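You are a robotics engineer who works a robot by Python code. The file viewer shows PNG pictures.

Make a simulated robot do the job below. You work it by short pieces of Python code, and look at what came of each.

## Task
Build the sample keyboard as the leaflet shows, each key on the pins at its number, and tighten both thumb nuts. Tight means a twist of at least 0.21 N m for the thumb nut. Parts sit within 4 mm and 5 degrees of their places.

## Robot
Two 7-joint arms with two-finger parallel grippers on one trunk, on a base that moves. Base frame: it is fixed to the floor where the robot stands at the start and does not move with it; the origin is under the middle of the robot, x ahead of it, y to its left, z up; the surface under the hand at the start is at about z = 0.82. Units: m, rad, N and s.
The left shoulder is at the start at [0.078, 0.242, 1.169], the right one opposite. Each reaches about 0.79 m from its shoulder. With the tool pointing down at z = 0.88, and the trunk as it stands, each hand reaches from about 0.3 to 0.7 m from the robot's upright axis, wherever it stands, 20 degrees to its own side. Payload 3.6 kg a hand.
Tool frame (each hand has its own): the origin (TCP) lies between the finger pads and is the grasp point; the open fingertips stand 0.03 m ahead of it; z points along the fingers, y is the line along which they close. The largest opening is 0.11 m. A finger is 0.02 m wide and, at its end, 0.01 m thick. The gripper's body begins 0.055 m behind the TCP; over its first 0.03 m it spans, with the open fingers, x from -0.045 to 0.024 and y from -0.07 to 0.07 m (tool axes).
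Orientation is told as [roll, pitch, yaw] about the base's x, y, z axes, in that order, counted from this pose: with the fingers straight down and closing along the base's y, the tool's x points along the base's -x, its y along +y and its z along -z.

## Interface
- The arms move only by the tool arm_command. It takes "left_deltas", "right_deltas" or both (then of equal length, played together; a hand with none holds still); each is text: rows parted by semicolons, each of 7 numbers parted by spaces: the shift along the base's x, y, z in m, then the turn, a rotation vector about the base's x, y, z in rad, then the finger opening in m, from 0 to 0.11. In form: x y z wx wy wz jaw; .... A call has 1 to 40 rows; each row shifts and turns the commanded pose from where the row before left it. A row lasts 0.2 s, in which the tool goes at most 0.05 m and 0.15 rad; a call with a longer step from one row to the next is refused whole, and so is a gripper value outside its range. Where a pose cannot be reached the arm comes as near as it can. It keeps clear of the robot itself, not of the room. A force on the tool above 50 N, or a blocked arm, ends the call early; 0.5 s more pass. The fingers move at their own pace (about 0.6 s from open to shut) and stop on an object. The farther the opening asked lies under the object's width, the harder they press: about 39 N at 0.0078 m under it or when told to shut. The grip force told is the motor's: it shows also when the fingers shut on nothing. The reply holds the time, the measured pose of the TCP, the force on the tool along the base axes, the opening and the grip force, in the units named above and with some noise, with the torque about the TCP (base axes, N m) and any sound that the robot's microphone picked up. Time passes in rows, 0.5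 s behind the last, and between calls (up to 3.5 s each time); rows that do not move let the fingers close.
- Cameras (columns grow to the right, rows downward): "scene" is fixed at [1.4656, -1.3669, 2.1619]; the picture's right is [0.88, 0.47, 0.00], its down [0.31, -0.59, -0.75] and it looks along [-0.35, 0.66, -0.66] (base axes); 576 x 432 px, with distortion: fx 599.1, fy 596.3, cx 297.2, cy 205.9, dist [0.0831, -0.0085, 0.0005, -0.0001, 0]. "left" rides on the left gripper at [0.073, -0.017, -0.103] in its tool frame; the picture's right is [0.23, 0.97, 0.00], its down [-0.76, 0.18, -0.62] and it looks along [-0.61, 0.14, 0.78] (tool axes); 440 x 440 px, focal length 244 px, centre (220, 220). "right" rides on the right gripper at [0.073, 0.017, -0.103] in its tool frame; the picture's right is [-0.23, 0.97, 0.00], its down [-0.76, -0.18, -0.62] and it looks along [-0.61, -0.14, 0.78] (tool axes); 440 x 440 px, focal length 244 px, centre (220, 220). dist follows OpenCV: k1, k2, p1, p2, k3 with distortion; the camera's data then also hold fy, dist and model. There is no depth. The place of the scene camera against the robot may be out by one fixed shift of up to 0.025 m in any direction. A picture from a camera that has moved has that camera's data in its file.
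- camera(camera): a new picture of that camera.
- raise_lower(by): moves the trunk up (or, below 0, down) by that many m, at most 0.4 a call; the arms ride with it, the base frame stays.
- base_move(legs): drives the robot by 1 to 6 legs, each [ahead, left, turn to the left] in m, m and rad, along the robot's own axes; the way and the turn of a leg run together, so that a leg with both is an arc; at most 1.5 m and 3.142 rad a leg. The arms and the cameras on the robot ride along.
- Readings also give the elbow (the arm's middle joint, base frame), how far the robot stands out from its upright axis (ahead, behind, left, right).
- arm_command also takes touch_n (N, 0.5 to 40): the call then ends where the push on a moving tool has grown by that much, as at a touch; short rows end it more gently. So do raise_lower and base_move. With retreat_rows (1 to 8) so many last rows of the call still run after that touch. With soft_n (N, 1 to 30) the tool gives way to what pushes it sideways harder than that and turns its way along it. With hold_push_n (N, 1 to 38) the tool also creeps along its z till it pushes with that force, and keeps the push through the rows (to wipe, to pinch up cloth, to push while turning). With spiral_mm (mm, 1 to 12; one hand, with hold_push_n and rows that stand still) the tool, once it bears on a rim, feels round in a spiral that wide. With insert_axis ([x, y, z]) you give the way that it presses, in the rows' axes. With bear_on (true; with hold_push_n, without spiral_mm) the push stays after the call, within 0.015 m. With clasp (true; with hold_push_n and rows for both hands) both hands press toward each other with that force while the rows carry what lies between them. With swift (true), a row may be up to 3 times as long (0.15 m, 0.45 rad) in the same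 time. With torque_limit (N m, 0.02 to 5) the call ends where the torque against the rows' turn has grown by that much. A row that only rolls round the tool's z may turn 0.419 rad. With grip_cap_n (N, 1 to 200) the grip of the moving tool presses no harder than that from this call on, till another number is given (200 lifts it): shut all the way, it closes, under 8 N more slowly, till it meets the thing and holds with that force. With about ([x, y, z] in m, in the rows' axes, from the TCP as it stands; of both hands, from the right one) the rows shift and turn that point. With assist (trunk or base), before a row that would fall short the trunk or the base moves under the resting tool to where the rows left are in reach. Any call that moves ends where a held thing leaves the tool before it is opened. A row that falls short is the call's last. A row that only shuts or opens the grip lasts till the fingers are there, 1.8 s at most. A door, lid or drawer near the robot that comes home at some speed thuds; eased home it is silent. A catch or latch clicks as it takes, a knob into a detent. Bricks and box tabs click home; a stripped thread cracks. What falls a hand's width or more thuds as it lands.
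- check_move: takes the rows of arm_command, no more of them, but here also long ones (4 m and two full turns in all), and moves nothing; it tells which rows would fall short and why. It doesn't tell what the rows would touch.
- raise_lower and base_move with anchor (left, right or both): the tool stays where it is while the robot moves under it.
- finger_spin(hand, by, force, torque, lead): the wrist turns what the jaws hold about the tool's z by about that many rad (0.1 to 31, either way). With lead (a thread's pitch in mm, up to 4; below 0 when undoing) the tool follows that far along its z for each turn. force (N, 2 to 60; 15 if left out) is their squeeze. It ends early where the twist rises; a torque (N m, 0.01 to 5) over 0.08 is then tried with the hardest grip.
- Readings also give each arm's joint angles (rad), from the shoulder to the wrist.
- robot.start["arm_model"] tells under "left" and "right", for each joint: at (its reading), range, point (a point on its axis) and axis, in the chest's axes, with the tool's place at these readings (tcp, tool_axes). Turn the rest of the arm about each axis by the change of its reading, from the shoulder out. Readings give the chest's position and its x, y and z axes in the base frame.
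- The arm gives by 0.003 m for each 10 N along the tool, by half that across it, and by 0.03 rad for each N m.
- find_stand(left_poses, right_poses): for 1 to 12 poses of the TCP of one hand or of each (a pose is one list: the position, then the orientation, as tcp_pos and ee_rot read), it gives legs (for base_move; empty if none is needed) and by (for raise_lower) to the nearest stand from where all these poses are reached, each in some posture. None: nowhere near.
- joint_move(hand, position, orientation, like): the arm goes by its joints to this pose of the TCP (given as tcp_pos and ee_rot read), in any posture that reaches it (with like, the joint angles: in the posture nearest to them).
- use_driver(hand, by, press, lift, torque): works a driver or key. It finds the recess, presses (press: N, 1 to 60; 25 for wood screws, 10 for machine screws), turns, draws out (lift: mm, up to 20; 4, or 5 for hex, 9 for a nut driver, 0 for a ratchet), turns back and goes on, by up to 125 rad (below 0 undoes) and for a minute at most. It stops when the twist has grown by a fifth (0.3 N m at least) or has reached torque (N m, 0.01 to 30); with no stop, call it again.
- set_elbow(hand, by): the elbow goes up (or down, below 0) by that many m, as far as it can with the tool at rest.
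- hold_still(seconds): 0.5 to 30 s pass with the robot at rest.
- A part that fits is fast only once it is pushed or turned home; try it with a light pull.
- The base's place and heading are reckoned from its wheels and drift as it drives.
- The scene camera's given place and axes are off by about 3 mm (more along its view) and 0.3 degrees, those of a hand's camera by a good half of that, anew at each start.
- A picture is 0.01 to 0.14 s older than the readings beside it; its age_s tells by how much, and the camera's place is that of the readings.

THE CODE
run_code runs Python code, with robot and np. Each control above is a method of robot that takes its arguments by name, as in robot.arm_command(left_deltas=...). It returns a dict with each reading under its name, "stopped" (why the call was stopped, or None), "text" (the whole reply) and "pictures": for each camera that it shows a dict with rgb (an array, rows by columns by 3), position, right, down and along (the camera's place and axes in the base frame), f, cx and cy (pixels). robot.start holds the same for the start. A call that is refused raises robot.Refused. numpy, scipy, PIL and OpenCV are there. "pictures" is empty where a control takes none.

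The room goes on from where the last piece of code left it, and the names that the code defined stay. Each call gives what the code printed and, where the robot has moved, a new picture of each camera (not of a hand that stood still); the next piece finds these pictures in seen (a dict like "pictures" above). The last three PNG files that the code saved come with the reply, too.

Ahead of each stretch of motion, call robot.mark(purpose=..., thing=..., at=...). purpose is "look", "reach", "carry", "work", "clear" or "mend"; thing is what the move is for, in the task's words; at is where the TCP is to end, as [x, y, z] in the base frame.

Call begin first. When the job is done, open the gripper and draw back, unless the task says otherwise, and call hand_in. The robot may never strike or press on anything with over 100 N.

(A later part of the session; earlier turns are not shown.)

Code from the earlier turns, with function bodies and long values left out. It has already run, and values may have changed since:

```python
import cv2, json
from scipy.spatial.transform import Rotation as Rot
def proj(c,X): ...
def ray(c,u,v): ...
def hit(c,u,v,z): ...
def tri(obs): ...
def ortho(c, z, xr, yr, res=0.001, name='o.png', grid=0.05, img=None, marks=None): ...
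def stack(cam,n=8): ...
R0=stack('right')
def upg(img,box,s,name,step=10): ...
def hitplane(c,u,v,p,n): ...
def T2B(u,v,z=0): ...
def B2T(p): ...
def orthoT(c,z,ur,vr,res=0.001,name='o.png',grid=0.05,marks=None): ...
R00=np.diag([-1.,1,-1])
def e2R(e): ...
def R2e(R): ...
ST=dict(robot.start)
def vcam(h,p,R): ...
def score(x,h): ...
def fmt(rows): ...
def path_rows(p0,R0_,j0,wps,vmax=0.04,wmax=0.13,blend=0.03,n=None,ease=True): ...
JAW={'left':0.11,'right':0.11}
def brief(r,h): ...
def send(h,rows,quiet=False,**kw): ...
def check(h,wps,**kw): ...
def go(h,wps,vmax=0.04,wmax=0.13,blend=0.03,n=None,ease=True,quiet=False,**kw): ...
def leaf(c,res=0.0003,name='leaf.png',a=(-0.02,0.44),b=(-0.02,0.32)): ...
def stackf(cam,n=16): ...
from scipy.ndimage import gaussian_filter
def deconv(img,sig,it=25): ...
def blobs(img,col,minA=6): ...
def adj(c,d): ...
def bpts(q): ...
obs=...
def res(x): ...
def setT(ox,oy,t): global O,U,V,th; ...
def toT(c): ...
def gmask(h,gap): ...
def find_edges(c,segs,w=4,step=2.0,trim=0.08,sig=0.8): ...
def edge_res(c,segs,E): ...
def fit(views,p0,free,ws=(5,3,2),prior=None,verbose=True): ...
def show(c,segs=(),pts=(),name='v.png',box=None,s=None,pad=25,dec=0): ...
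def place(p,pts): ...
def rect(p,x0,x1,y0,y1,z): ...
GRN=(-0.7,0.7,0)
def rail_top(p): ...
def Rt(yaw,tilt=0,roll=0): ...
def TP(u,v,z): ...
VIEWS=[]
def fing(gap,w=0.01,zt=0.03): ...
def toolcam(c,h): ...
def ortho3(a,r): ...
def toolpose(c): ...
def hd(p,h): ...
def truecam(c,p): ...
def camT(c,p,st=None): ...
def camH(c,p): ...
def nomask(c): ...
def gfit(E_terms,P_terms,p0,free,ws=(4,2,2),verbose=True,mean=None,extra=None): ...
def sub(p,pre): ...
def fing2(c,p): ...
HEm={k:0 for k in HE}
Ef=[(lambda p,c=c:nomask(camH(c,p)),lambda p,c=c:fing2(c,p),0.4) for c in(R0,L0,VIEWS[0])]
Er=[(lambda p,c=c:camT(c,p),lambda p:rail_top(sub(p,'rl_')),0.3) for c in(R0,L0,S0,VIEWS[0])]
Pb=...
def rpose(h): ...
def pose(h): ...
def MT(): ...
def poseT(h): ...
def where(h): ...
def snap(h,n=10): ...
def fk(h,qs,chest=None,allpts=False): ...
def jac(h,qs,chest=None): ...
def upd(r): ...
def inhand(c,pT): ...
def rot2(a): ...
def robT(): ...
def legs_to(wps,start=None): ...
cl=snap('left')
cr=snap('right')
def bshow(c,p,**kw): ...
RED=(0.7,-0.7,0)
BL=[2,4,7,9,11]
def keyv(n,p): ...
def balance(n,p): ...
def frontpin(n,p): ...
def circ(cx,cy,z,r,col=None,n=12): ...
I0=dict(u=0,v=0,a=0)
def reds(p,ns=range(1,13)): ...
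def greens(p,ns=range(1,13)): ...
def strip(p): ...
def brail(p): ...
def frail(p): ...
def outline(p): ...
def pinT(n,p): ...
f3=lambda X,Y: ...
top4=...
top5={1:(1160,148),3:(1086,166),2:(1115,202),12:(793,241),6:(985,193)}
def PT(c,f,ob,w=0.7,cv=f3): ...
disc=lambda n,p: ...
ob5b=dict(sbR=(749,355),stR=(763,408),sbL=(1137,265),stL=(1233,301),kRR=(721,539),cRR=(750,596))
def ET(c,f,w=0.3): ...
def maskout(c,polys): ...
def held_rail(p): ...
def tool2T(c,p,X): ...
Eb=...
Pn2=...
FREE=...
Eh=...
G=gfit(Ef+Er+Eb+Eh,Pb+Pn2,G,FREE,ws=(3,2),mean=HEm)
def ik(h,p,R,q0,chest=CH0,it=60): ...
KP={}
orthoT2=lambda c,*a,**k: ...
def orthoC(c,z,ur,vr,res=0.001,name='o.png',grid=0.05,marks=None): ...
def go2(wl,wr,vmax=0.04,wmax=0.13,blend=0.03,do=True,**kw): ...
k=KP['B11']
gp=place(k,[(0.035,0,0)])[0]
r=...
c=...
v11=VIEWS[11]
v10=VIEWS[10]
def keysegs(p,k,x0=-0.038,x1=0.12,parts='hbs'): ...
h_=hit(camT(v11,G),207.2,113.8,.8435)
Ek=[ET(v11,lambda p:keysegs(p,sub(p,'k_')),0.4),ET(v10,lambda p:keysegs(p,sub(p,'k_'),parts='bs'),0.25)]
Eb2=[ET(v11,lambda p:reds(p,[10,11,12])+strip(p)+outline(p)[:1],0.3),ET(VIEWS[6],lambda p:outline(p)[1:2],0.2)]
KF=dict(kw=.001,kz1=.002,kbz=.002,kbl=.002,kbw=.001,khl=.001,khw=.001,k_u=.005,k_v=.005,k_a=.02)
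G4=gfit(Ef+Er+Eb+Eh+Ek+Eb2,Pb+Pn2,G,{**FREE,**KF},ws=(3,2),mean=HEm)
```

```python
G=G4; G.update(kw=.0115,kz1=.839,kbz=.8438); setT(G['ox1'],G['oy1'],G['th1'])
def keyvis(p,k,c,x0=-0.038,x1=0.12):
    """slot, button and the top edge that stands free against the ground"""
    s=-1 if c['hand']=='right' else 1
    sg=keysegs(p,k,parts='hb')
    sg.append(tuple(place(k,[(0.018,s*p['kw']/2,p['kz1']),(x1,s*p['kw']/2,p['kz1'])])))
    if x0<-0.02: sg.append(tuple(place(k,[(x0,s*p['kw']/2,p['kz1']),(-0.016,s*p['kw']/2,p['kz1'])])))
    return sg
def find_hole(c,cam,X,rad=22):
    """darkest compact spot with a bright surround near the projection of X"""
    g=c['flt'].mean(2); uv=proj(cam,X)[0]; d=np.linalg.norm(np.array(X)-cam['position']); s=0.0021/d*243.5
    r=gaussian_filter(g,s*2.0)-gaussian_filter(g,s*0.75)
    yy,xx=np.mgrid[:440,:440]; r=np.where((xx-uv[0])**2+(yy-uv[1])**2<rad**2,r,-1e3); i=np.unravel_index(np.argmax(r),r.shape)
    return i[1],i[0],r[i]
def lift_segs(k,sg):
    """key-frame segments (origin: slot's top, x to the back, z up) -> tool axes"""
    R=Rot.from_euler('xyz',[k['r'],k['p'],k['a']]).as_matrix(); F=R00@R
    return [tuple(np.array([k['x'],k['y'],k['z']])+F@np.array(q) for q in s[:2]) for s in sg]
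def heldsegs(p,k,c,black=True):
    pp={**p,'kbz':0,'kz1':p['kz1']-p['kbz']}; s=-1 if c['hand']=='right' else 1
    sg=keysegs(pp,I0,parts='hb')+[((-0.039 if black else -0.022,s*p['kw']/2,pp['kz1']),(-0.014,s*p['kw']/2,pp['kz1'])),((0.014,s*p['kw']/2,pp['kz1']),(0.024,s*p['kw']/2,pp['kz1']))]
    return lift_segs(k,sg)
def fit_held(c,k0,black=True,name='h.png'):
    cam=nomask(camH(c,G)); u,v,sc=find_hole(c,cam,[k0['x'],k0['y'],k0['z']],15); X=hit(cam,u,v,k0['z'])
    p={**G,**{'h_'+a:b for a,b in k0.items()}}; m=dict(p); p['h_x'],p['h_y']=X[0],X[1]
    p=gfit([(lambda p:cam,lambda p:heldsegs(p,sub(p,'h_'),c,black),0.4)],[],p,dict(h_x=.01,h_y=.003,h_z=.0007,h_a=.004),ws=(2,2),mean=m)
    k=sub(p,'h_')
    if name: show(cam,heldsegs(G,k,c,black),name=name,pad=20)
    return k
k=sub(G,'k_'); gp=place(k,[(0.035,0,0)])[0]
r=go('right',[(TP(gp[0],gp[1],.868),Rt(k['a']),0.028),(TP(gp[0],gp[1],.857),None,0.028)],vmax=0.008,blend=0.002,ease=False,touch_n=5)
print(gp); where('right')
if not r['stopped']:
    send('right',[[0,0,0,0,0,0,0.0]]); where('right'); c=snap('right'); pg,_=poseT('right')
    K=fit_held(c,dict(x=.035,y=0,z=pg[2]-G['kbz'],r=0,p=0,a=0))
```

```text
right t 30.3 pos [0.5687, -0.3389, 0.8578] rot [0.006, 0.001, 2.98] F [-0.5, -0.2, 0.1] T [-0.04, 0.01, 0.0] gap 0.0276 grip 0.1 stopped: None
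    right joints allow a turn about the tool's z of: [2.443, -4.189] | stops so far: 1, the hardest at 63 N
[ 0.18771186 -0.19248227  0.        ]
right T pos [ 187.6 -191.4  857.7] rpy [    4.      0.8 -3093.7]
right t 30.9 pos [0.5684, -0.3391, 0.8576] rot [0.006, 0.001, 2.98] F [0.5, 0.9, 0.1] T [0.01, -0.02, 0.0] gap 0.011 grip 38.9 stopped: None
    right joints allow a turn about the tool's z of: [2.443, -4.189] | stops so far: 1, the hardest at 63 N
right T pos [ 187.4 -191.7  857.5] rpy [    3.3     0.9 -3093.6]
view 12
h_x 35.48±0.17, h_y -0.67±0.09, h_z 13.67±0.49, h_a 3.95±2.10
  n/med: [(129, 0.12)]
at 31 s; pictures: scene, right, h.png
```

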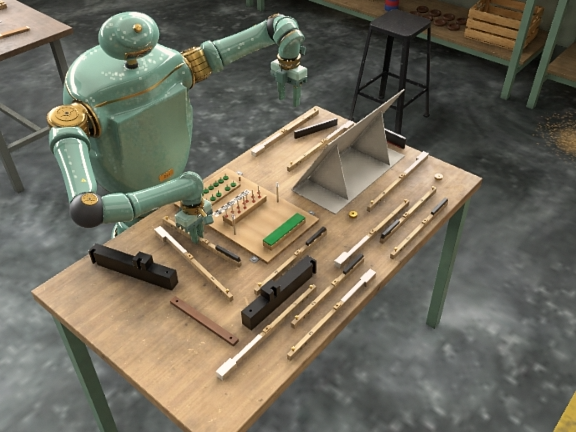

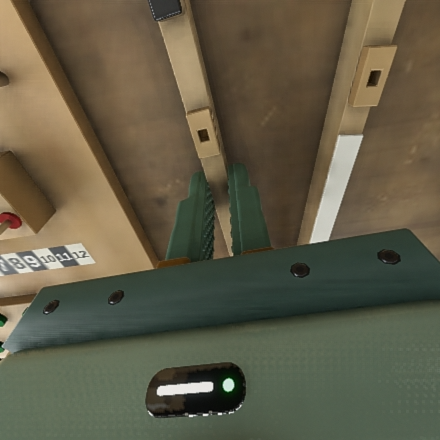

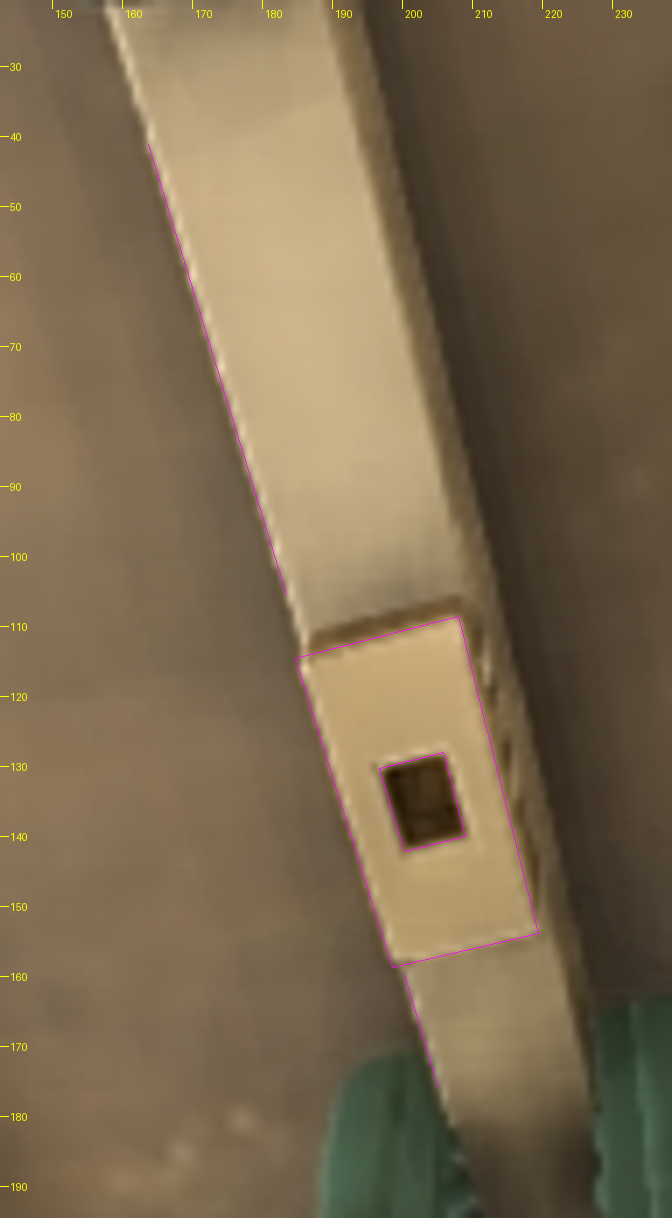

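```python
c0=camT(R0,G)
for n,(X,Y) in {1:(976,337),3:(871,346),5:(766,345),12:(353,352),2:(935,535),7:(649,541)}.items():
    fp=frontpin(n,G); P_=hitplane(c0,X/7+94.5,Y/7+74.5,np.array([fp[0],0,0]),np.array([1,0,0])); print(n,P_.round(4),fp.round(4))
def key_tool_pose(K,hole,yaw=0,pitch=0,roll=0):
    """tool pose (frame axes) that puts the slot's top at hole, key level; pitch>0 is nose down"""
    Rk=Rot.from_euler('xyz',[roll,-pitch,yaw]).as_matrix()
    F=R00@Rot.from_euler('xyz',[K['r'],K['p'],K['a']]).as_matrix()
    R=Rk@F.T; return np.array(hole)-R@np.array([K['x'],K['y'],K['z']]),R
def B(pR,j=None): return (T2B(*pR[0]),MT().T@pR[1],j)
KH=0.0248
def key_state(K,c,p=None):
    p=p or G; tp,R=c['tp']; st=c['stand']; t=p['th%d'%st]; M=np.array([[np.cos(t),np.sin(t),0],[-np.sin(t),np.cos(t),0],[0,0,1]])
    F=M@R@R00@Rot.from_euler('xyz',[K['r'],K['p'],K['a']]).as_matrix(); top=tool2T(c,p,[K['x'],K['y'],K['z']])[0]
    return top,F
n=11; K['a']=0.002
hv=key_tool_pose(K,[*balance(n,G),G['pz']+.005+KH]); print(hv[0])
robot.mark(purpose='carry',thing='black key 11',at=T2B(*(hv[0]-[0,0,.036])).tolist())
wp=[(TP(pg[0],pg[1],.92),None,0),(TP(.22,-.185,.975),None,0),(TP(.24,-.13,.985),Rt(-np.pi/2),0),(TP(hv[0][0],hv[0][1],.975),B(hv)[1],0),B(hv,0)]
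r=check('right',wp,wmax=.14)
if 'every row' in r['text']:
    go('right',wp,wmax=.14); where('right'); c=snap('right'); K2=fit_held(c,K)
    show(camT(c,G),reds(G)+strip(G)+outline(G),[pinT(i,G) for i in range(1,13)],name='a.png',box=(60,0,440,270),s=4)
```

```text
1 [0.0486 0.0706 0.8613] [0.0486 0.0706]
3 [0.0486 0.0469 0.8659] [0.0486 0.0471]
5 [0.0486 0.0233 0.8633] [0.0486 0.0235]
12 [ 0.0486 -0.0704  0.8611] [ 0.0486 -0.0706]
2 [0.0948 0.0613 0.862 ] [0.0948 0.0612]
7 [ 0.0948 -0.0081  0.8615] [ 0.0948 -0.0084]
[ 0.25190773 -0.06158699  0.92921872]
28 rows: every row is in reach
right t 37.9 pos [0.6586, -0.226, 0.9279] rot [0.004, 0.0, -0.208] F [0.0, 0.6, -1.0] T [-0.03, 0.04, 0.0] gap 0.011 grip 38.9 stopped: None
    right joints allow a turn about the tool's z of: [5.76, -0.698] | stops so far: 1, the hardest at 63 N
right T pos [251.2 -62.  928.4] rpy [ 6.5 -0.3  2.8]
view 13
h_x 35.47±0.17, h_y -0.45±0.10, h_z 14.54±0.53, h_a -1.22±2.39
  n/med: [(125, 0.28)]
at 38 s; pictures: scene, right, h.png, a.png
```

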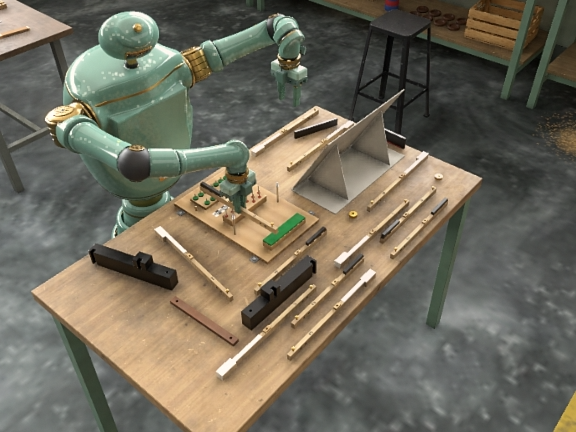

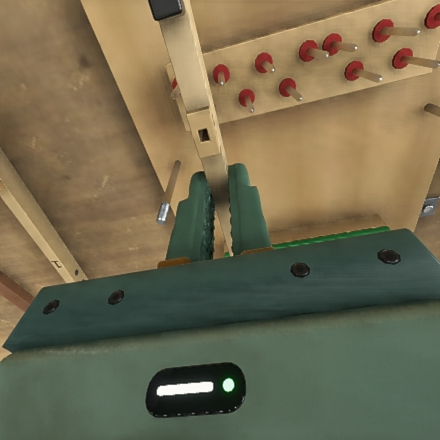

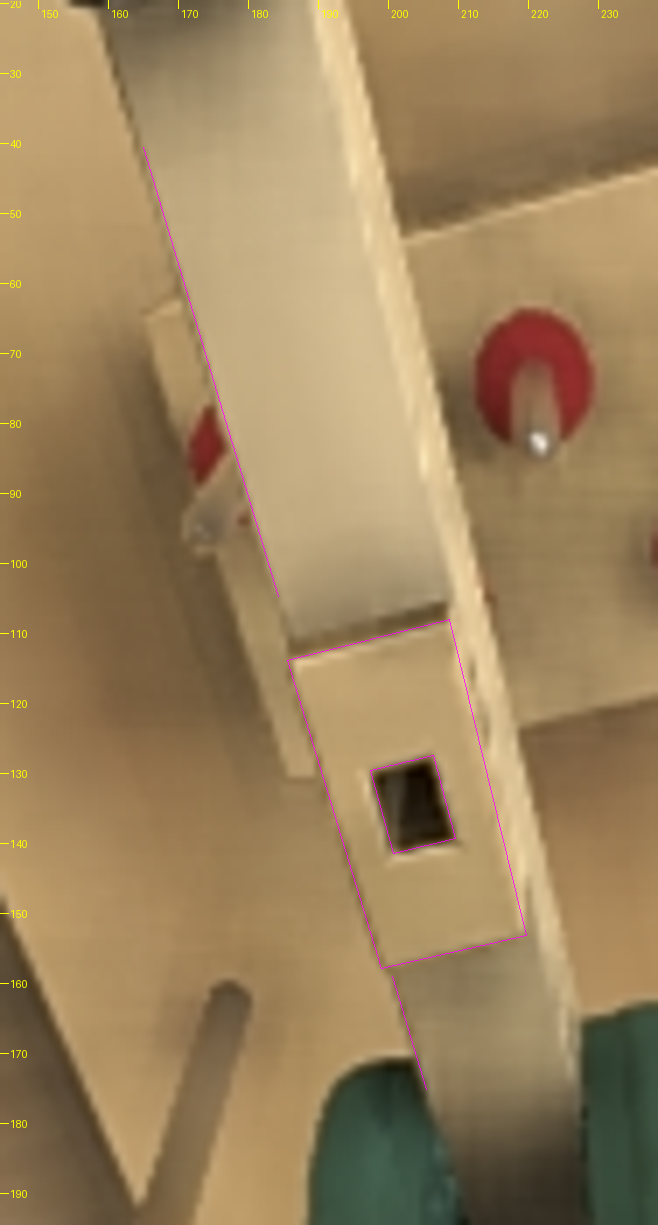

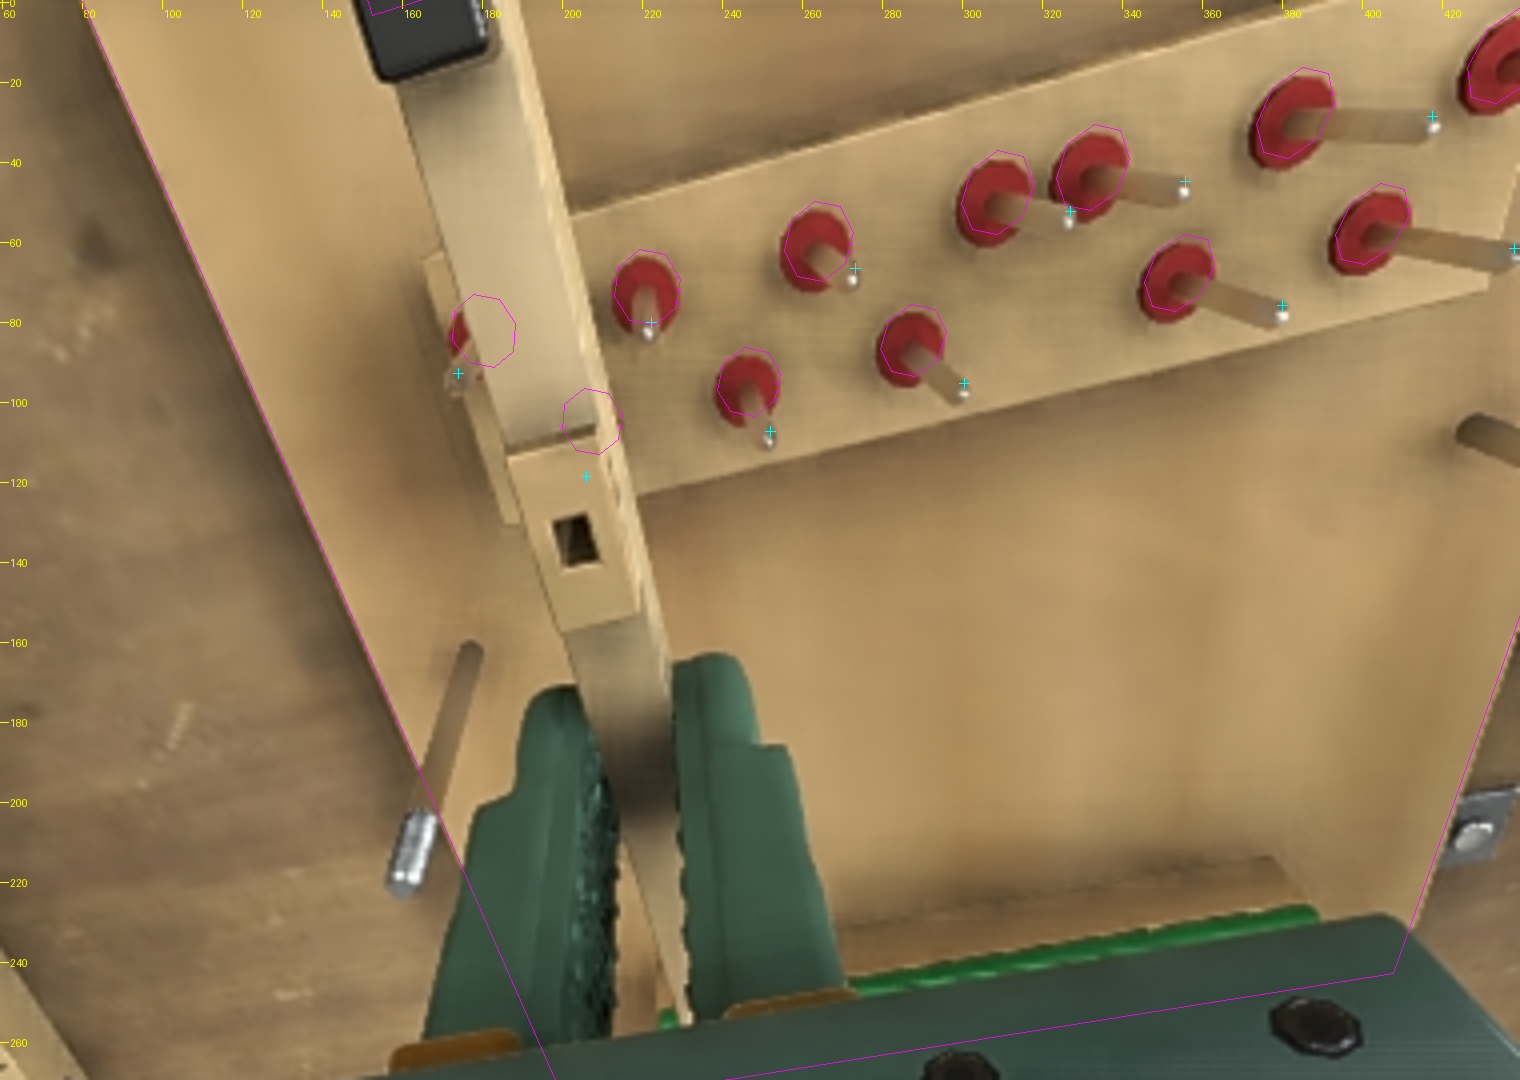

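```python
def disc_segs(cx,cy,z,t,r,col,cam,n=12):
    out=[]
    for a,b,_ in circ(cx,cy,z,r,col,n):
        m=(a+b)/2; nr=m[:2]-[cx,cy]; dz=np.array([0,0,-t]) if nr@(cam[:2]-m[:2])>0 else np.zeros(3)
        out.append((a+dz,b+dz,col))
    return out
def redsC(p,cam,ns=range(1,13)): return [s for n in ns for s in disc_segs(*balance(n,p),p['rz_'],p['rt'],p['rr'],RED,cam,10)]
def greensC(p,cam,ns=range(1,13)): return [s for n in ns for s in disc_segs(*frontpin(n,p),p['gz'],p['gt'],p['gr'],GRN,cam,12)]
D6=('tx','ty','tz','rx','ry','rz')
def camV(c,p):
    i='V%s'%c.get('id','x'); return adj(camT(c,p),np.array([p.get(i+k,0.) for k in D6]))
def vfree(c,st=0.0007,sr=0.0015): return {'V%s'%c['id']+k:(st if k[0]=='t' else sr) for k in D6}
def EV(c,f,w=0.3):
    pos=camT(c,G)['position']; return (lambda p:camV(c,p),lambda p:f(p,pos),w)
def keymask(c,K,black=True):
    """hide the held key"""
    cam=camH(c,G); m=gmask(c['hand'],c['gap'])
    for x0,x1,w,zt in ((-0.05,0.2,0.0068,0.001),(-0.12,-0.04,0.0072,0.009)):
        pts=[s[0] for s in lift_segs(K,[((x,y,z),(x,y,z)) for x in(max(x0,-.075),x1) for y in(-w,w) for z in(zt,-KH-.001)])]
        cv2.fillConvexPoly(m,cv2.convexHull(proj(cam,pts).astype(np.float32)).round().astype(np.int32),0)
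    return m
R0['id']='R0'; v13=VIEWS[13]; v13b={**v13,'mask':keymask(v13,K)}
G.update(rt=.002,gt=.004,rz_=G['rz_']+.001,bz=G['rz_']-.001,b0=.186,b1=.23)
vs=[R0,cl,cr,v11,v13b]; VF={}
for c in vs: VF.update(vfree(c))
for k_ in VF: G[k_]=0.
G['V13tx']=-.001
Eb3=[EV(R0,lambda p,q_:redsC(p,q_)+greensC(p,q_)),EV(R0,lambda p,q_:strip(p)+outline(p)[1:]),EV(cl,lambda p,q_:redsC(p,q_,range(2,13))),EV(cl,lambda p,q_:strip(p)+outline(p)[:2]),
  EV(cr,redsC),EV(cr,lambda p,q_:strip(p)+outline(p)[:2]),EV(v11,lambda p,q_:redsC(p,q_,[10,11,12])+greensC(p,q_,[7,9,11])+strip(p)+outline(p)[:1]),
  EV(v13b,lambda p,q_:redsC(p,q_,range(2,11))+outline(p)[0:3:2]+brail(p)[1:4:2])]
f4=lambda X,Y:(X/4+59.5,Y/4-.5)
top13={10:(648,332),9:(769,440),8:(853,279),7:(964,393),6:(1069,222),5:(1184,191),4:(1283,315),3:(1434,127)}
def PV(c,f,ob,w=0.7,cv=f3): return (lambda p:camV(c,p),lambda p:[f(n,p) for n in ob],[cv(*v) for v in ob.values()],w)
bp=lambda n,p:bpts(p)[n]
Pn3=[PV(cl,pinT,top4,0.3),PV(cr,pinT,top5,0.3),PV(cr,bp,ob5b,0.6),PV(v13b,pinT,top13,0.3,f4),PV(v13b,bp,dict(sbR=(471,651),kRL=(1474,835)),0.5,f4),PV(R0,bp,obs['R0'],0.6,lambda a,b:(a,b))]
FREE2={**FREE,**VF,'rt':.001,'gt':.002,'b0':.003,'b1':.003,'bz':.001}
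G5=gfit(Ef+Er+Eb3+Eh[:1],Pb[1:]+Pn3,G,FREE2,ws=(3,2),mean={**HEm,**{k_:0 for k_ in VF},'gp':.0235},extra=lambda p:[(p['rz_']-p['rt']-p['bz'])/.0001])
show(camV(v13b,G5),redsC(G5,camV(v13b,G5)['position'])+brail(G5)+outline(G5),[pinT(i,G5) for i in range(1,13)],name='a.png',box=(150,0,440,140),s=5)
```

```text
ltx -1.75±0.29, lty 1.28±0.16, ltz 1.13±0.56, rtx 1.98±0.26, rty -0.27±0.18, rtz 0.23±0.56, lrx -3.49±0.77, lry 1.51±1.17, lrz -2.28±1.21, rrx -2.17±0.91, rry -2.69±1.05, rrz 2.08±1.19, stx 1.16±4.82, sty 1.63±5.11, stz -9.88±6.03, srx -0.91±2.61, sry 1.48±2.74, srz -2.59±2.05, zb 831.04±0.66, W 124.81±0.21, L 419.09±0.67, su 259.97±0.49, sv 102.12±0.30, sz 913.14±0.88, du 84.29±0.80, dv 101.84±0.63, dz 848.10±1.39, ru 378.14±0.83, rv 59.87±0.53, rz 840.54±1.05, k1u 44.90±0.59, k2u 373.65±0.74, kv 137.04±0.39, kz 824.25±0.85, gwu 48.70±0.34, gz 845.69±0.97, gp 23.50±0.03, rwu 199.42±0.39, rbu 216.38±0.40, rz_ 855.81±0.65, rr 5.11±0.06, gbu 94.91±0.52, gr 8.97±0.21, n0 135.77±0.36, n1 157.61±0.37, pz 886.12±0.71, ox0 424.09±0.52, oy0 -107.75±0.65, th0 -208.47±1.47, ox1 426.14±0.57, oy1 -112.91±0.56, th1 -211.69±1.49, g0 2.03±0.27, fw 9.82±0.07, fz 30.29±0.53, rl_u 77.95±0.57, rl_v 259.85±0.60, rl_a -1.48±2.33, rl_w 35.71±0.16, rl_l 163.62±0.47, rl_z 842.38±0.76, hx -3.93±0.25, hy 0.15±0.15, hz 12.70±0.83, ha 1.67±2.57, VR0tx -0.09±0.56, VR0ty 0.16±0.58, VR0tz 0.13±0.55, VR0rx 0.18±1.24, VR0ry -0.01±1.11, VR0rz 1.04±1.24, V4tx 0.32±0.47, V4ty -0.73±0.48, V4tz 0.24±0.46, V4rx -1.35±1.23, V4ry -0.09±1.25, V4rz 1.05±1.28, V5tx 0.60±0.53, V5ty 0.70±0.53, V5tz -0.03±0.52, V5rx 1.10±1.19, V5ry -1.06±1.17, V5rz 0.16±1.18, V11tx -0.56±0.49, V11ty -0.18±0.50, V11tz -1.17±0.51, V11rx -1.03±1.40, V11ry -0.10±1.37, V11rz 0.50±1.30, V13tx -0.35±0.45, V13ty 0.21±0.44, V13tz -0.06±0.40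, V13rx -0.60±1.18, V13ry 0.98±1.30, V13rz -0.65±1.16, rt 0.71±0.31, gt 1.71±1.28, b0 186.36±0.39, b1 228.64±0.42, bz 855.09±0.62
  n/med: [(114, 0.13), (107, 0.19), (56, 0.24), (94, 0.12), (109, 0.08), (44, 0.16), (165, 0.05), (288, 0.13), (201, 0.13), (179, 0.21), (162, 0.19), (117, 0.12), (157, 0.15), (145, 0.16), (319, 0.14), (90, 0.06), (46, 0.13), (12, 0.33), (2, 0.2), (22, 0.3), (10, 0.26), (12, 0.19), (16, 0.34), (4, 0.1), (42, 0.25)]
at 38 s; pictures: a.png
```

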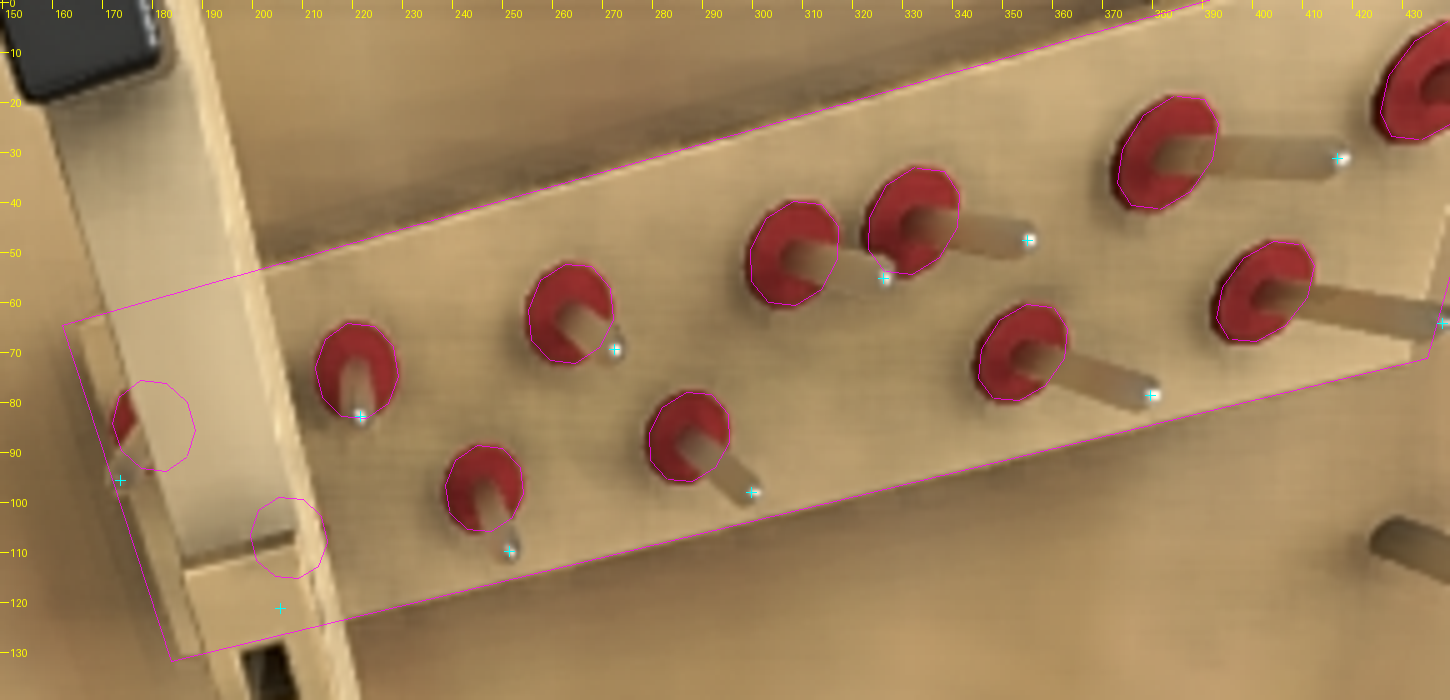

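```python
G=G5; setT(G['ox1'],G['oy1'],G['th1']); G['bw']=.0815
PLACED=[]
def placed_mask(c,m,cam):
    for n in PLACED:
        b=balance(n,G); x0=b[0]-(.135 if n in BL else .175)
        for (xa,xb,zt) in ((x0,.41,.877),(b[0]-.012,b[0]+.012,.882))+(((x0,b[0]-.04,.889),) if n in BL else ()):
            for x_a in np.arange(xa,xb,0.04):
                pts=np.array([(x,b[1]+y,z) for x in(x_a,min(xb,x_a+.04)) for y in(-.0068,.0068) for z in(.855,zt)])
                uv=proj(cam,pts)
                if np.abs(uv).max()<3000: cv2.fillConvexPoly(m,cv2.convexHull(uv.astype(np.float32)).round().astype(np.int32),0)
    return m
def board_segs(p,pos): return redsC(p,pos)+outline(p)[0:3:2]+brail(p)[1:4:2]
def locate(c,mask=None,segs=board_segs,st=0.002,sr=0.002,ws=(4,2,2),name='b.png',init=None,pts=[]):
    cb={**c,'mask':placed_mask(c,(c['mask'] if mask is None else mask).copy(),camT(c,G))}; fr=vfree(c,st,sr)
    p={**G,**{k:0. for k in fr}}
    if init is not None: p.update(dict(zip(fr,init)))
    p=gfit([EV(cb,segs,0.3)],pts,p,fr,ws=ws,mean={k:0 for k in fr})
    for k in fr: G[k]=p[k]
    cam=camV(c,G)
    if name: show(cam,segs(G,cam['position']),[pinT(i,G) for i in range(1,13)],name=name,box=(0,0,440,270),s=3)
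    return cam
def tool_in_board(c):
    cam=camV(c,G); ch=camH(c,G); A=np.array([cam['right'],cam['down'],cam['along']]).T; Bm=np.array([ch['right'],ch['down'],ch['along']]).T
    R=A@Bm.T; return cam['position']-R@ch['position'],R
def key_err(K,n,pR):
    p,R=pR; F=R@R00@Rot.from_euler('xyz',[K['r'],K['p'],K['a']]).as_matrix(); top=p+R@np.array([K['x'],K['y'],K['z']])
    bot=top-F[:,2]*KH; d=frontpin(n,G)-balance(n,G); fr=bot+F@np.array([d[0],d[1],0])
    print('slot bottom off pin',((bot[:2]-balance(n,G))*1000).round(2),'z',round(bot[2]*1000,1),'| front off',((fr[:2]-frontpin(n,G))*1000).round(2),'z',round(fr[2]*1000,1),'| rpy',(Rot.from_matrix(F).as_euler('xyz')*1000).round(1))
    return bot,fr
def rel_rows(h,cur,wps,**kw):
    """rows from the tool pose cur (frame axes, as seen) through wps (frame axes)"""
    return path_rows(T2B(*cur[0]),MT().T@cur[1],JAW[h],[B(w[:2],w[2]) for w in wps],**kw)
K=fit_held(VIEWS[12],{**K,'y':0,'a':0},name=None); K2=fit_held(v13,K,name=None)
K={k_:(K[k_]+K2[k_])/2 for k_ in K}; K['a']=0.0
locate(v13,keymask(v13,K)); cur=tool_in_board(v13); key_err(K,11,cur)
w1=key_tool_pose(K,[*balance(11,G),G['pz']+.003+KH]); w2=key_tool_pose(K,[*balance(11,G),G['pz']-.012+KH])
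rows=rel_rows('right',cur,[(*w1,0)],n=1)+rel_rows('right',w1,[(*w2,0)],vmax=0.004,ease=False)
print(np.round(rows,4))
r=send('right',rows,touch_n=3)
c=snap('right'); K3=fit_held(c,K,name=None); locate(c,keymask(c,K)); cur=tool_in_board(c); key_err(K,11,cur);
```

```text
h_x 35.62±0.17, h_y -0.65±0.09, h_z 13.77±0.49, h_a 4.28±2.12
  n/med: [(129, 0.14)]
h_x 35.58±0.17, h_y -0.43±0.10, h_z 14.72±0.53, h_a 0.07±2.42
  n/med: [(125, 0.3)]
V13tx -0.46±0.31, V13ty 0.36±0.29, V13tz -0.01±0.20, V13rx -1.25±1.39, V13ry 0.49±1.70, V13rz -0.79±0.95
  n/med: [(333, 0.12)]
slot bottom off pin [-1.82  0.63] z 889.3 | front off [-1.82  0.56] z 889.4 | rpy [5.2 0.2 0.6]
[[ 0.0017 -0.0008 -0.0002 -0.0051  0.0009 -0.0006  0.    ]
 [ 0.      0.     -0.0037  0.      0.      0.      0.    ]
 [ 0.      0.     -0.0038  0.      0.      0.      0.    ]
 [ 0.      0.     -0.0037  0.      0.      0.      0.    ]
 [ 0.      0.     -0.0038  0.      0.      0.      0.    ]]
right t 39.4 pos [0.6602, -0.2259, 0.9144] rot [-0.004, -0.004, -0.209] F [1.4, -0.2, -0.6] T [0.03, -0.01, 0.05] gap 0.011 grip 38.9 stopped: None
    right joints allow a turn about the tool's z of: [5.585, -0.698] | stops so far: 1, the hardest at 63 N
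view 14
h_x 35.45±0.17, h_y -0.60±0.10, h_z 15.17±0.52, h_a 0.51±2.39
  n/med: [(126, 0.28)]
V14tx 0.03±0.32, V14ty -0.37±0.28, V14tz 0.28±0.18, V14rx -0.90±1.46, V14ry -0.05±1.91, V14rz 0.42±1.01
  n/med: [(327, 0.15)]
slot bottom off pin [ 0.28 -0.14] z 874.4 | front off [ 0.28 -0.11] z 874.1 | rpy [-3.1 -2.2 -0.1]
at 39 s; pictures: scene, right, b.png
```

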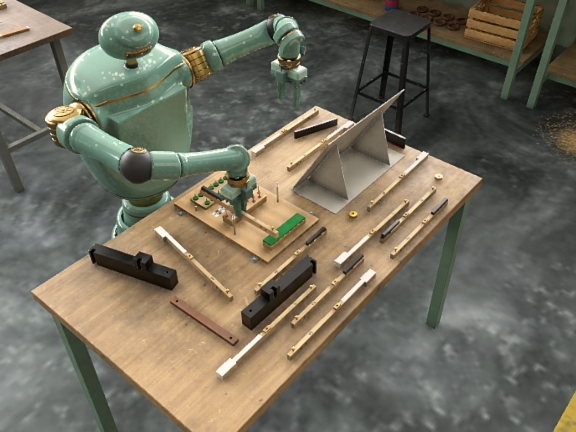

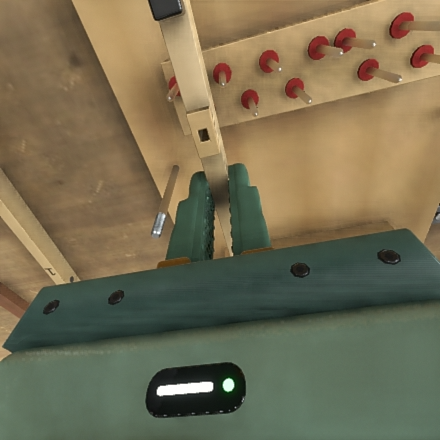

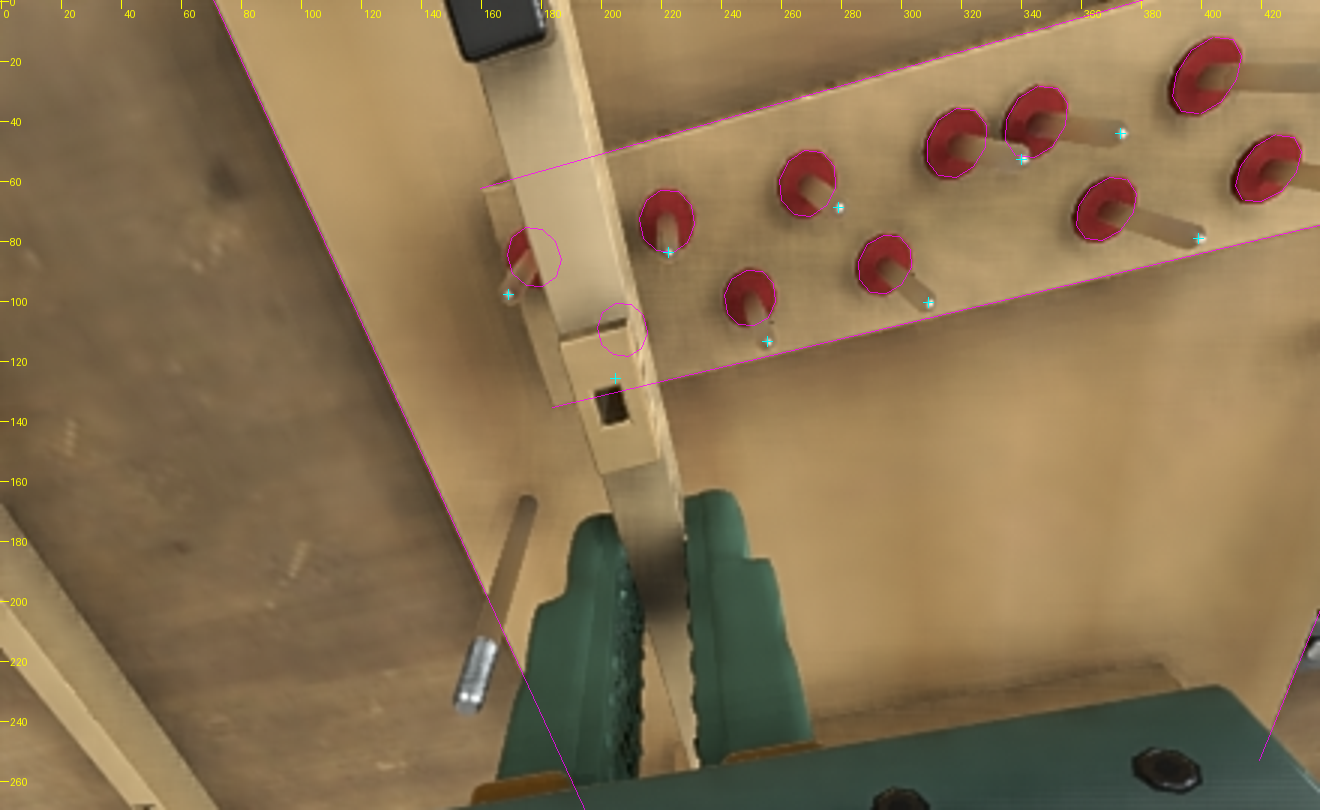

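```python
w2=key_tool_pose(K,[*balance(11,G),G['rz_']-.0005+KH])
w2=(w2[0],cur[1]); r=send('right',rel_rows('right',cur,[(*w2,0)],vmax=0.004,ease=False),touch_n=3)
c=snap('right'); K3=fit_held(c,K,name='h.png'); locate(c,keymask(c,K)); cur=tool_in_board(c); key_err(K,11,cur);
```

```text
right t 40.8 pos [0.66, -0.2257, 0.8968] rot [-0.004, -0.004, -0.211] F [-0.1, 0.3, -0.4] T [-0.03, 0.03, 0.02] gap 0.011 grip 38.8 stopped: None
    right joints allow a turn about the tool's z of: [5.585, -0.698] | stops so far: 1, the hardest at 63 N
view 15
h_x 36.43±0.28, h_y -0.38±0.11, h_z 13.85±0.61, h_a 1.92±2.46
  n/med: [(116, 0.47)]
V15tx 0.07±0.28, V15ty 0.47±0.26, V15tz -0.79±0.16, V15rx -0.96±1.47, V15ry -0.06±1.90, V15rz 1.44±1.02
  n/med: [(330, 0.21)]
slot bottom off pin [ 0.03 -0.78] z 855.7 | front off [ 0.03 -0.64] z 855.2 | rpy [-3.9 -4.  -1.2]
at 41 s; pictures: scene, right, h.png, b.png
```

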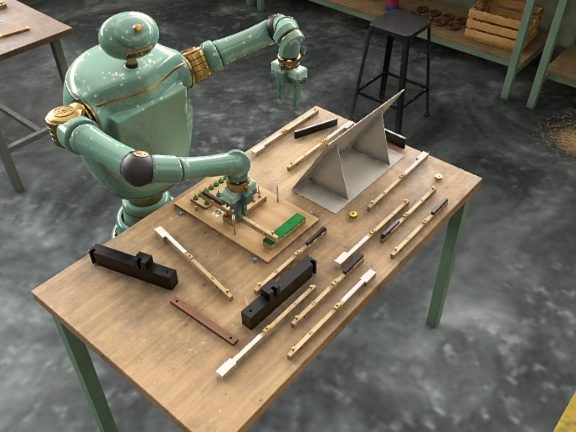

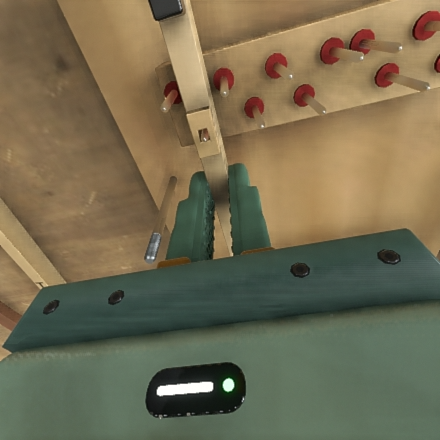

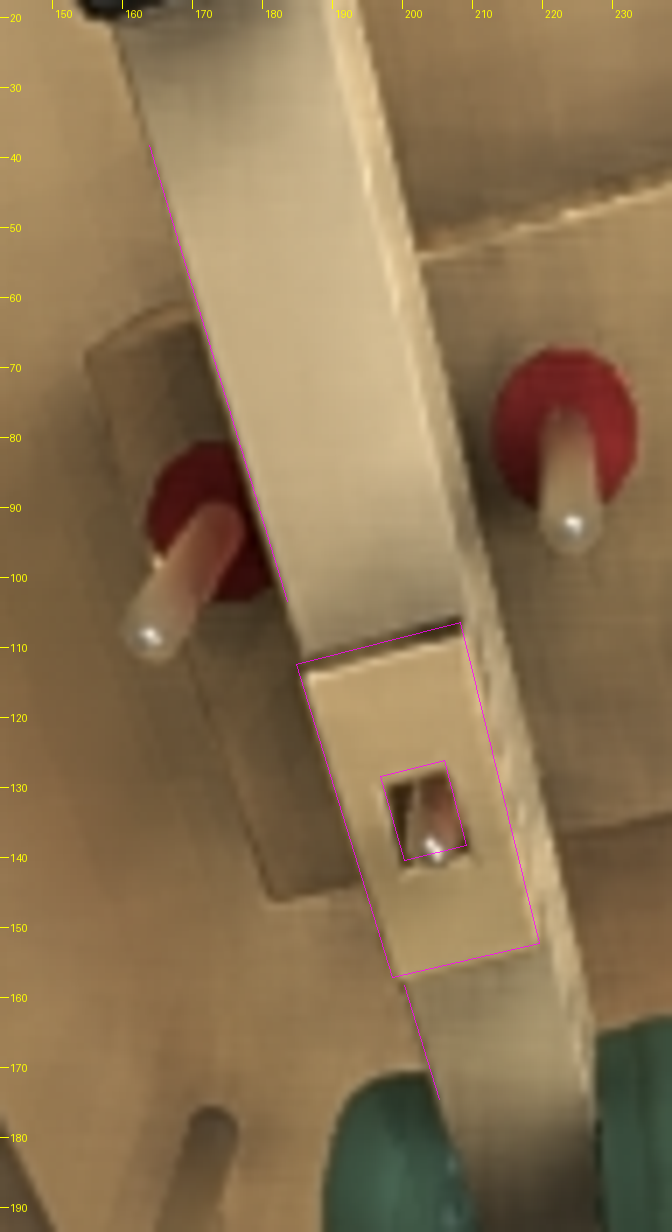

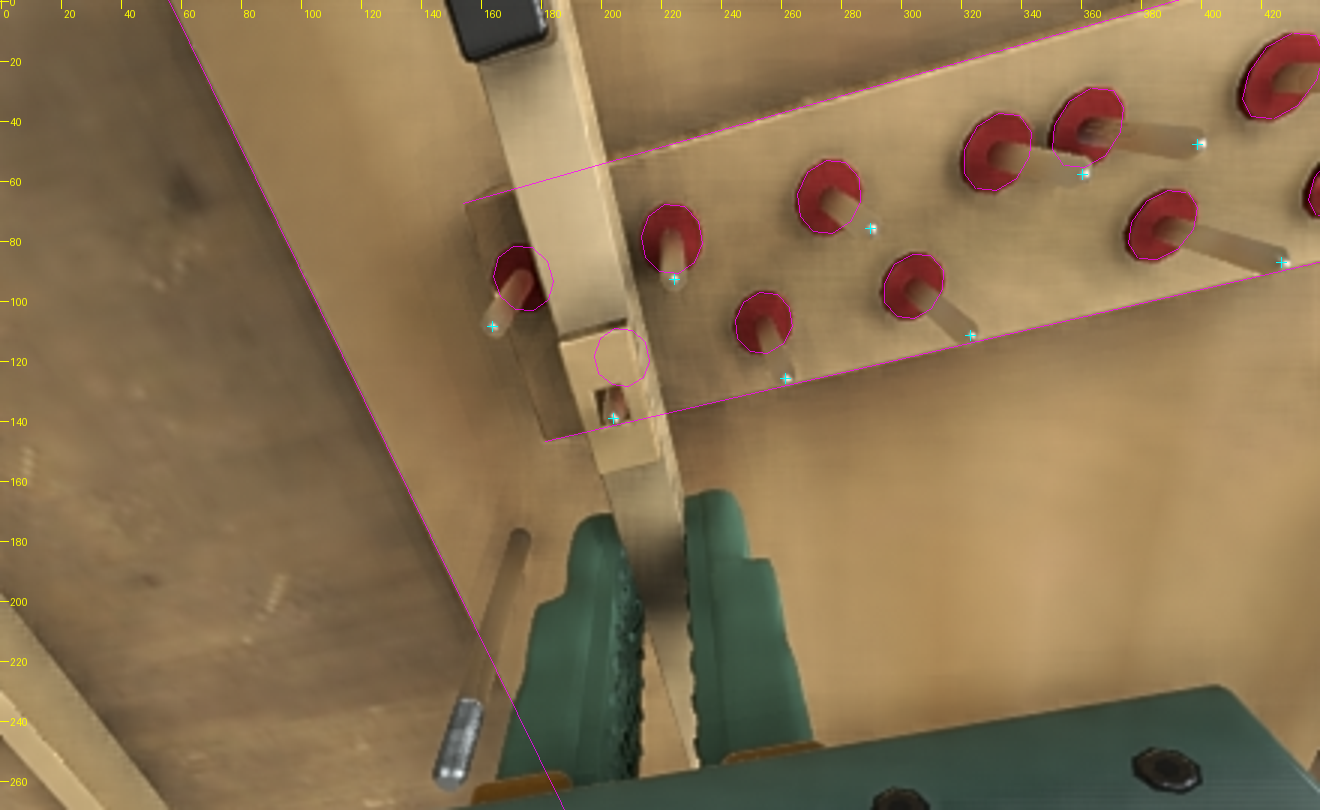

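```python
def as_here(stand,pT,RT):
    """a pose in frame axes, as it would lie to the robot from that stand, expressed at the present base place"""
    Rs=Rot.from_euler('z',stand[2]).as_matrix(); pr=Rs.T@(np.array(pT)-[stand[0],stand[1],0]); Rr=Rs.T@RT
    x,y,hd_=ST['robot x, y, heading']; Rn=Rot.from_euler('z',hd_).as_matrix()
    return Rn@pr+[x,y,0],Rn@Rr
def RT(yaw,tilt=0): return Rot.from_euler('xyz',[0,-tilt,yaw]).as_matrix()@R00
def hcheck(h,stand,wps,pre=[]):
    w=pre+[(*as_here(stand,p,RT(y,t)),.03) for p,y,t in wps]
    p,R=pose(h); rows=path_rows(p,R,.03,w,vmax=.09,wmax=.3,ease=False)
    return len(rows),robot.check_move(**{h+'_deltas':fmt(rows)})['text'][:230]
def grasp_pt(k,d=0.035): return place(KP[k],[(d,0,0)])[0]
pre=[(TP(.25,-.06,1.0),None,.03),(TP(.2,-.3,1.05),Rt(-1.6),.03)]
for stand in [(0.926,-0.15,-2.79),(0.926,-0.17,-2.65)]:
    print(stand)
    for k_ in ['Bd','Be','B4','Bc','Wc','Wd','We','Wf']:
        g_=grasp_pt(k_); a=KP[k_]['a']
        print(k_,hcheck('right',stand,[((.5,0.05,1.0),0.3,0),((g_[0],g_[1],.97),a,0),((g_[0],g_[1],.857),a,0)],pre))
    for v in (0.061,-0.075): print(v,hcheck('right',stand,[((.5,0.05,1.0),0.3,0),((.25,v,.97),0,0),((.245,v,.89),0,0)],pre))
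```

```text
(0.926, -0.15, -2.79)
Bd (18, 'every row is in reach')
Be (20, 'right hand would fall short: row 14, 15, 16, 17, 18, 19, 20 (row 14: joint 4 at its end (1 is at the shoulder); short by 0.03 m and 0.175 rad; another posture of the arm reaches the last pose; with assist the robot looks for a pla')
B4 (20, 'every row is in reach')
Bc (20, 'right hand would fall short: row 15, 16, 17, 18, 19, 20 (row 15: joint 4 at its end (1 is at the shoulder); short by 0.032 m and 0.279 rad; another posture of the arm reaches the last pose; with assist the robot looks for a place ')
Wc (20, 'every row is in reach')
Wd (18, 'right hand would fall short: row 15, 16, 17 (row 15: joint 4 at its end (1 is at the shoulder); short by 0.036 m and 0.227 rad; another posture of the arm reaches the last pose; with assist the robot looks for a place from which t')
We (18, 'every row is in reach')
Wf (20, 'right hand would fall short: row 14, 15, 16, 17, 18, 19, 20 (row 14: joint 4 at its end (1 is at the shoulder); short by 0.024 m and 0.14 rad; the last pose is in reach with the trunk moved by 0.05 m; with assist the robot looks f')
0.061 (16, 'every row is in reach')
-0.075 (16, 'every row is in reach')
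(0.926, -0.17, -2.65)
Bd (18, 'right hand would fall short: row 16, 17, 18 (row 16: joint 2 at its end (1 is at the shoulder); short by 0.054 m and 0.209 rad; another posture of the arm reaches the last pose; with assist the robot looks for a place from which t')
Be (20, 'right hand would fall short: row 13, 14, 15, 16, 17, 18, 19, 20 (row 13: joint 4 at its end (1 is at the shoulder); short by 0.016 m and 0.105 rad; another posture of the arm reaches the last pose; with assist the robot looks for ')
B4 (20, 'every row is in reach')
Bc (20, 'right hand would fall short: row 13, 14, 15, 16, 17, 18, 19, 20 (row 13: joint 4 at its end (1 is at the shoulder); short by 0.008 m and 0.105 rad; the last pose is in reach with the trunk moved by 0.05 m; with assist the robot lo')
Wc (20, 'every row is in reach')
Wd (18, 'right hand would fall short: row 14, 15, 16 (row 14: joint 4 at its end (1 is at the shoulder); short by 0.037 m and 0.244 rad; another posture of the arm reaches the last pose; with assist the robot looks for a place from which t')
We (18, 'right hand would fall short: row 13, 14, 15, 16, 17 (row 13: joint 4 at its end (1 is at the shoulder); short by 0.016 m and 0.017 rad; another posture of the arm reaches the last pose; with assist the robot looks for a place from')
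Wf (20, 'right hand would fall short: row 13, 14, 15, 16, 17, 18, 19, 20 (row 13: joint 4 at its end (1 is at the shoulder); short by 0.014 m and 0.14 rad; the last pose is in reach with the trunk moved by 0.05 m; with assist the robot loo')
0.061 (16, 'every row is in reach')
-0.075 (17, 'every row is in reach')
at 41 s; pictures: scene
```

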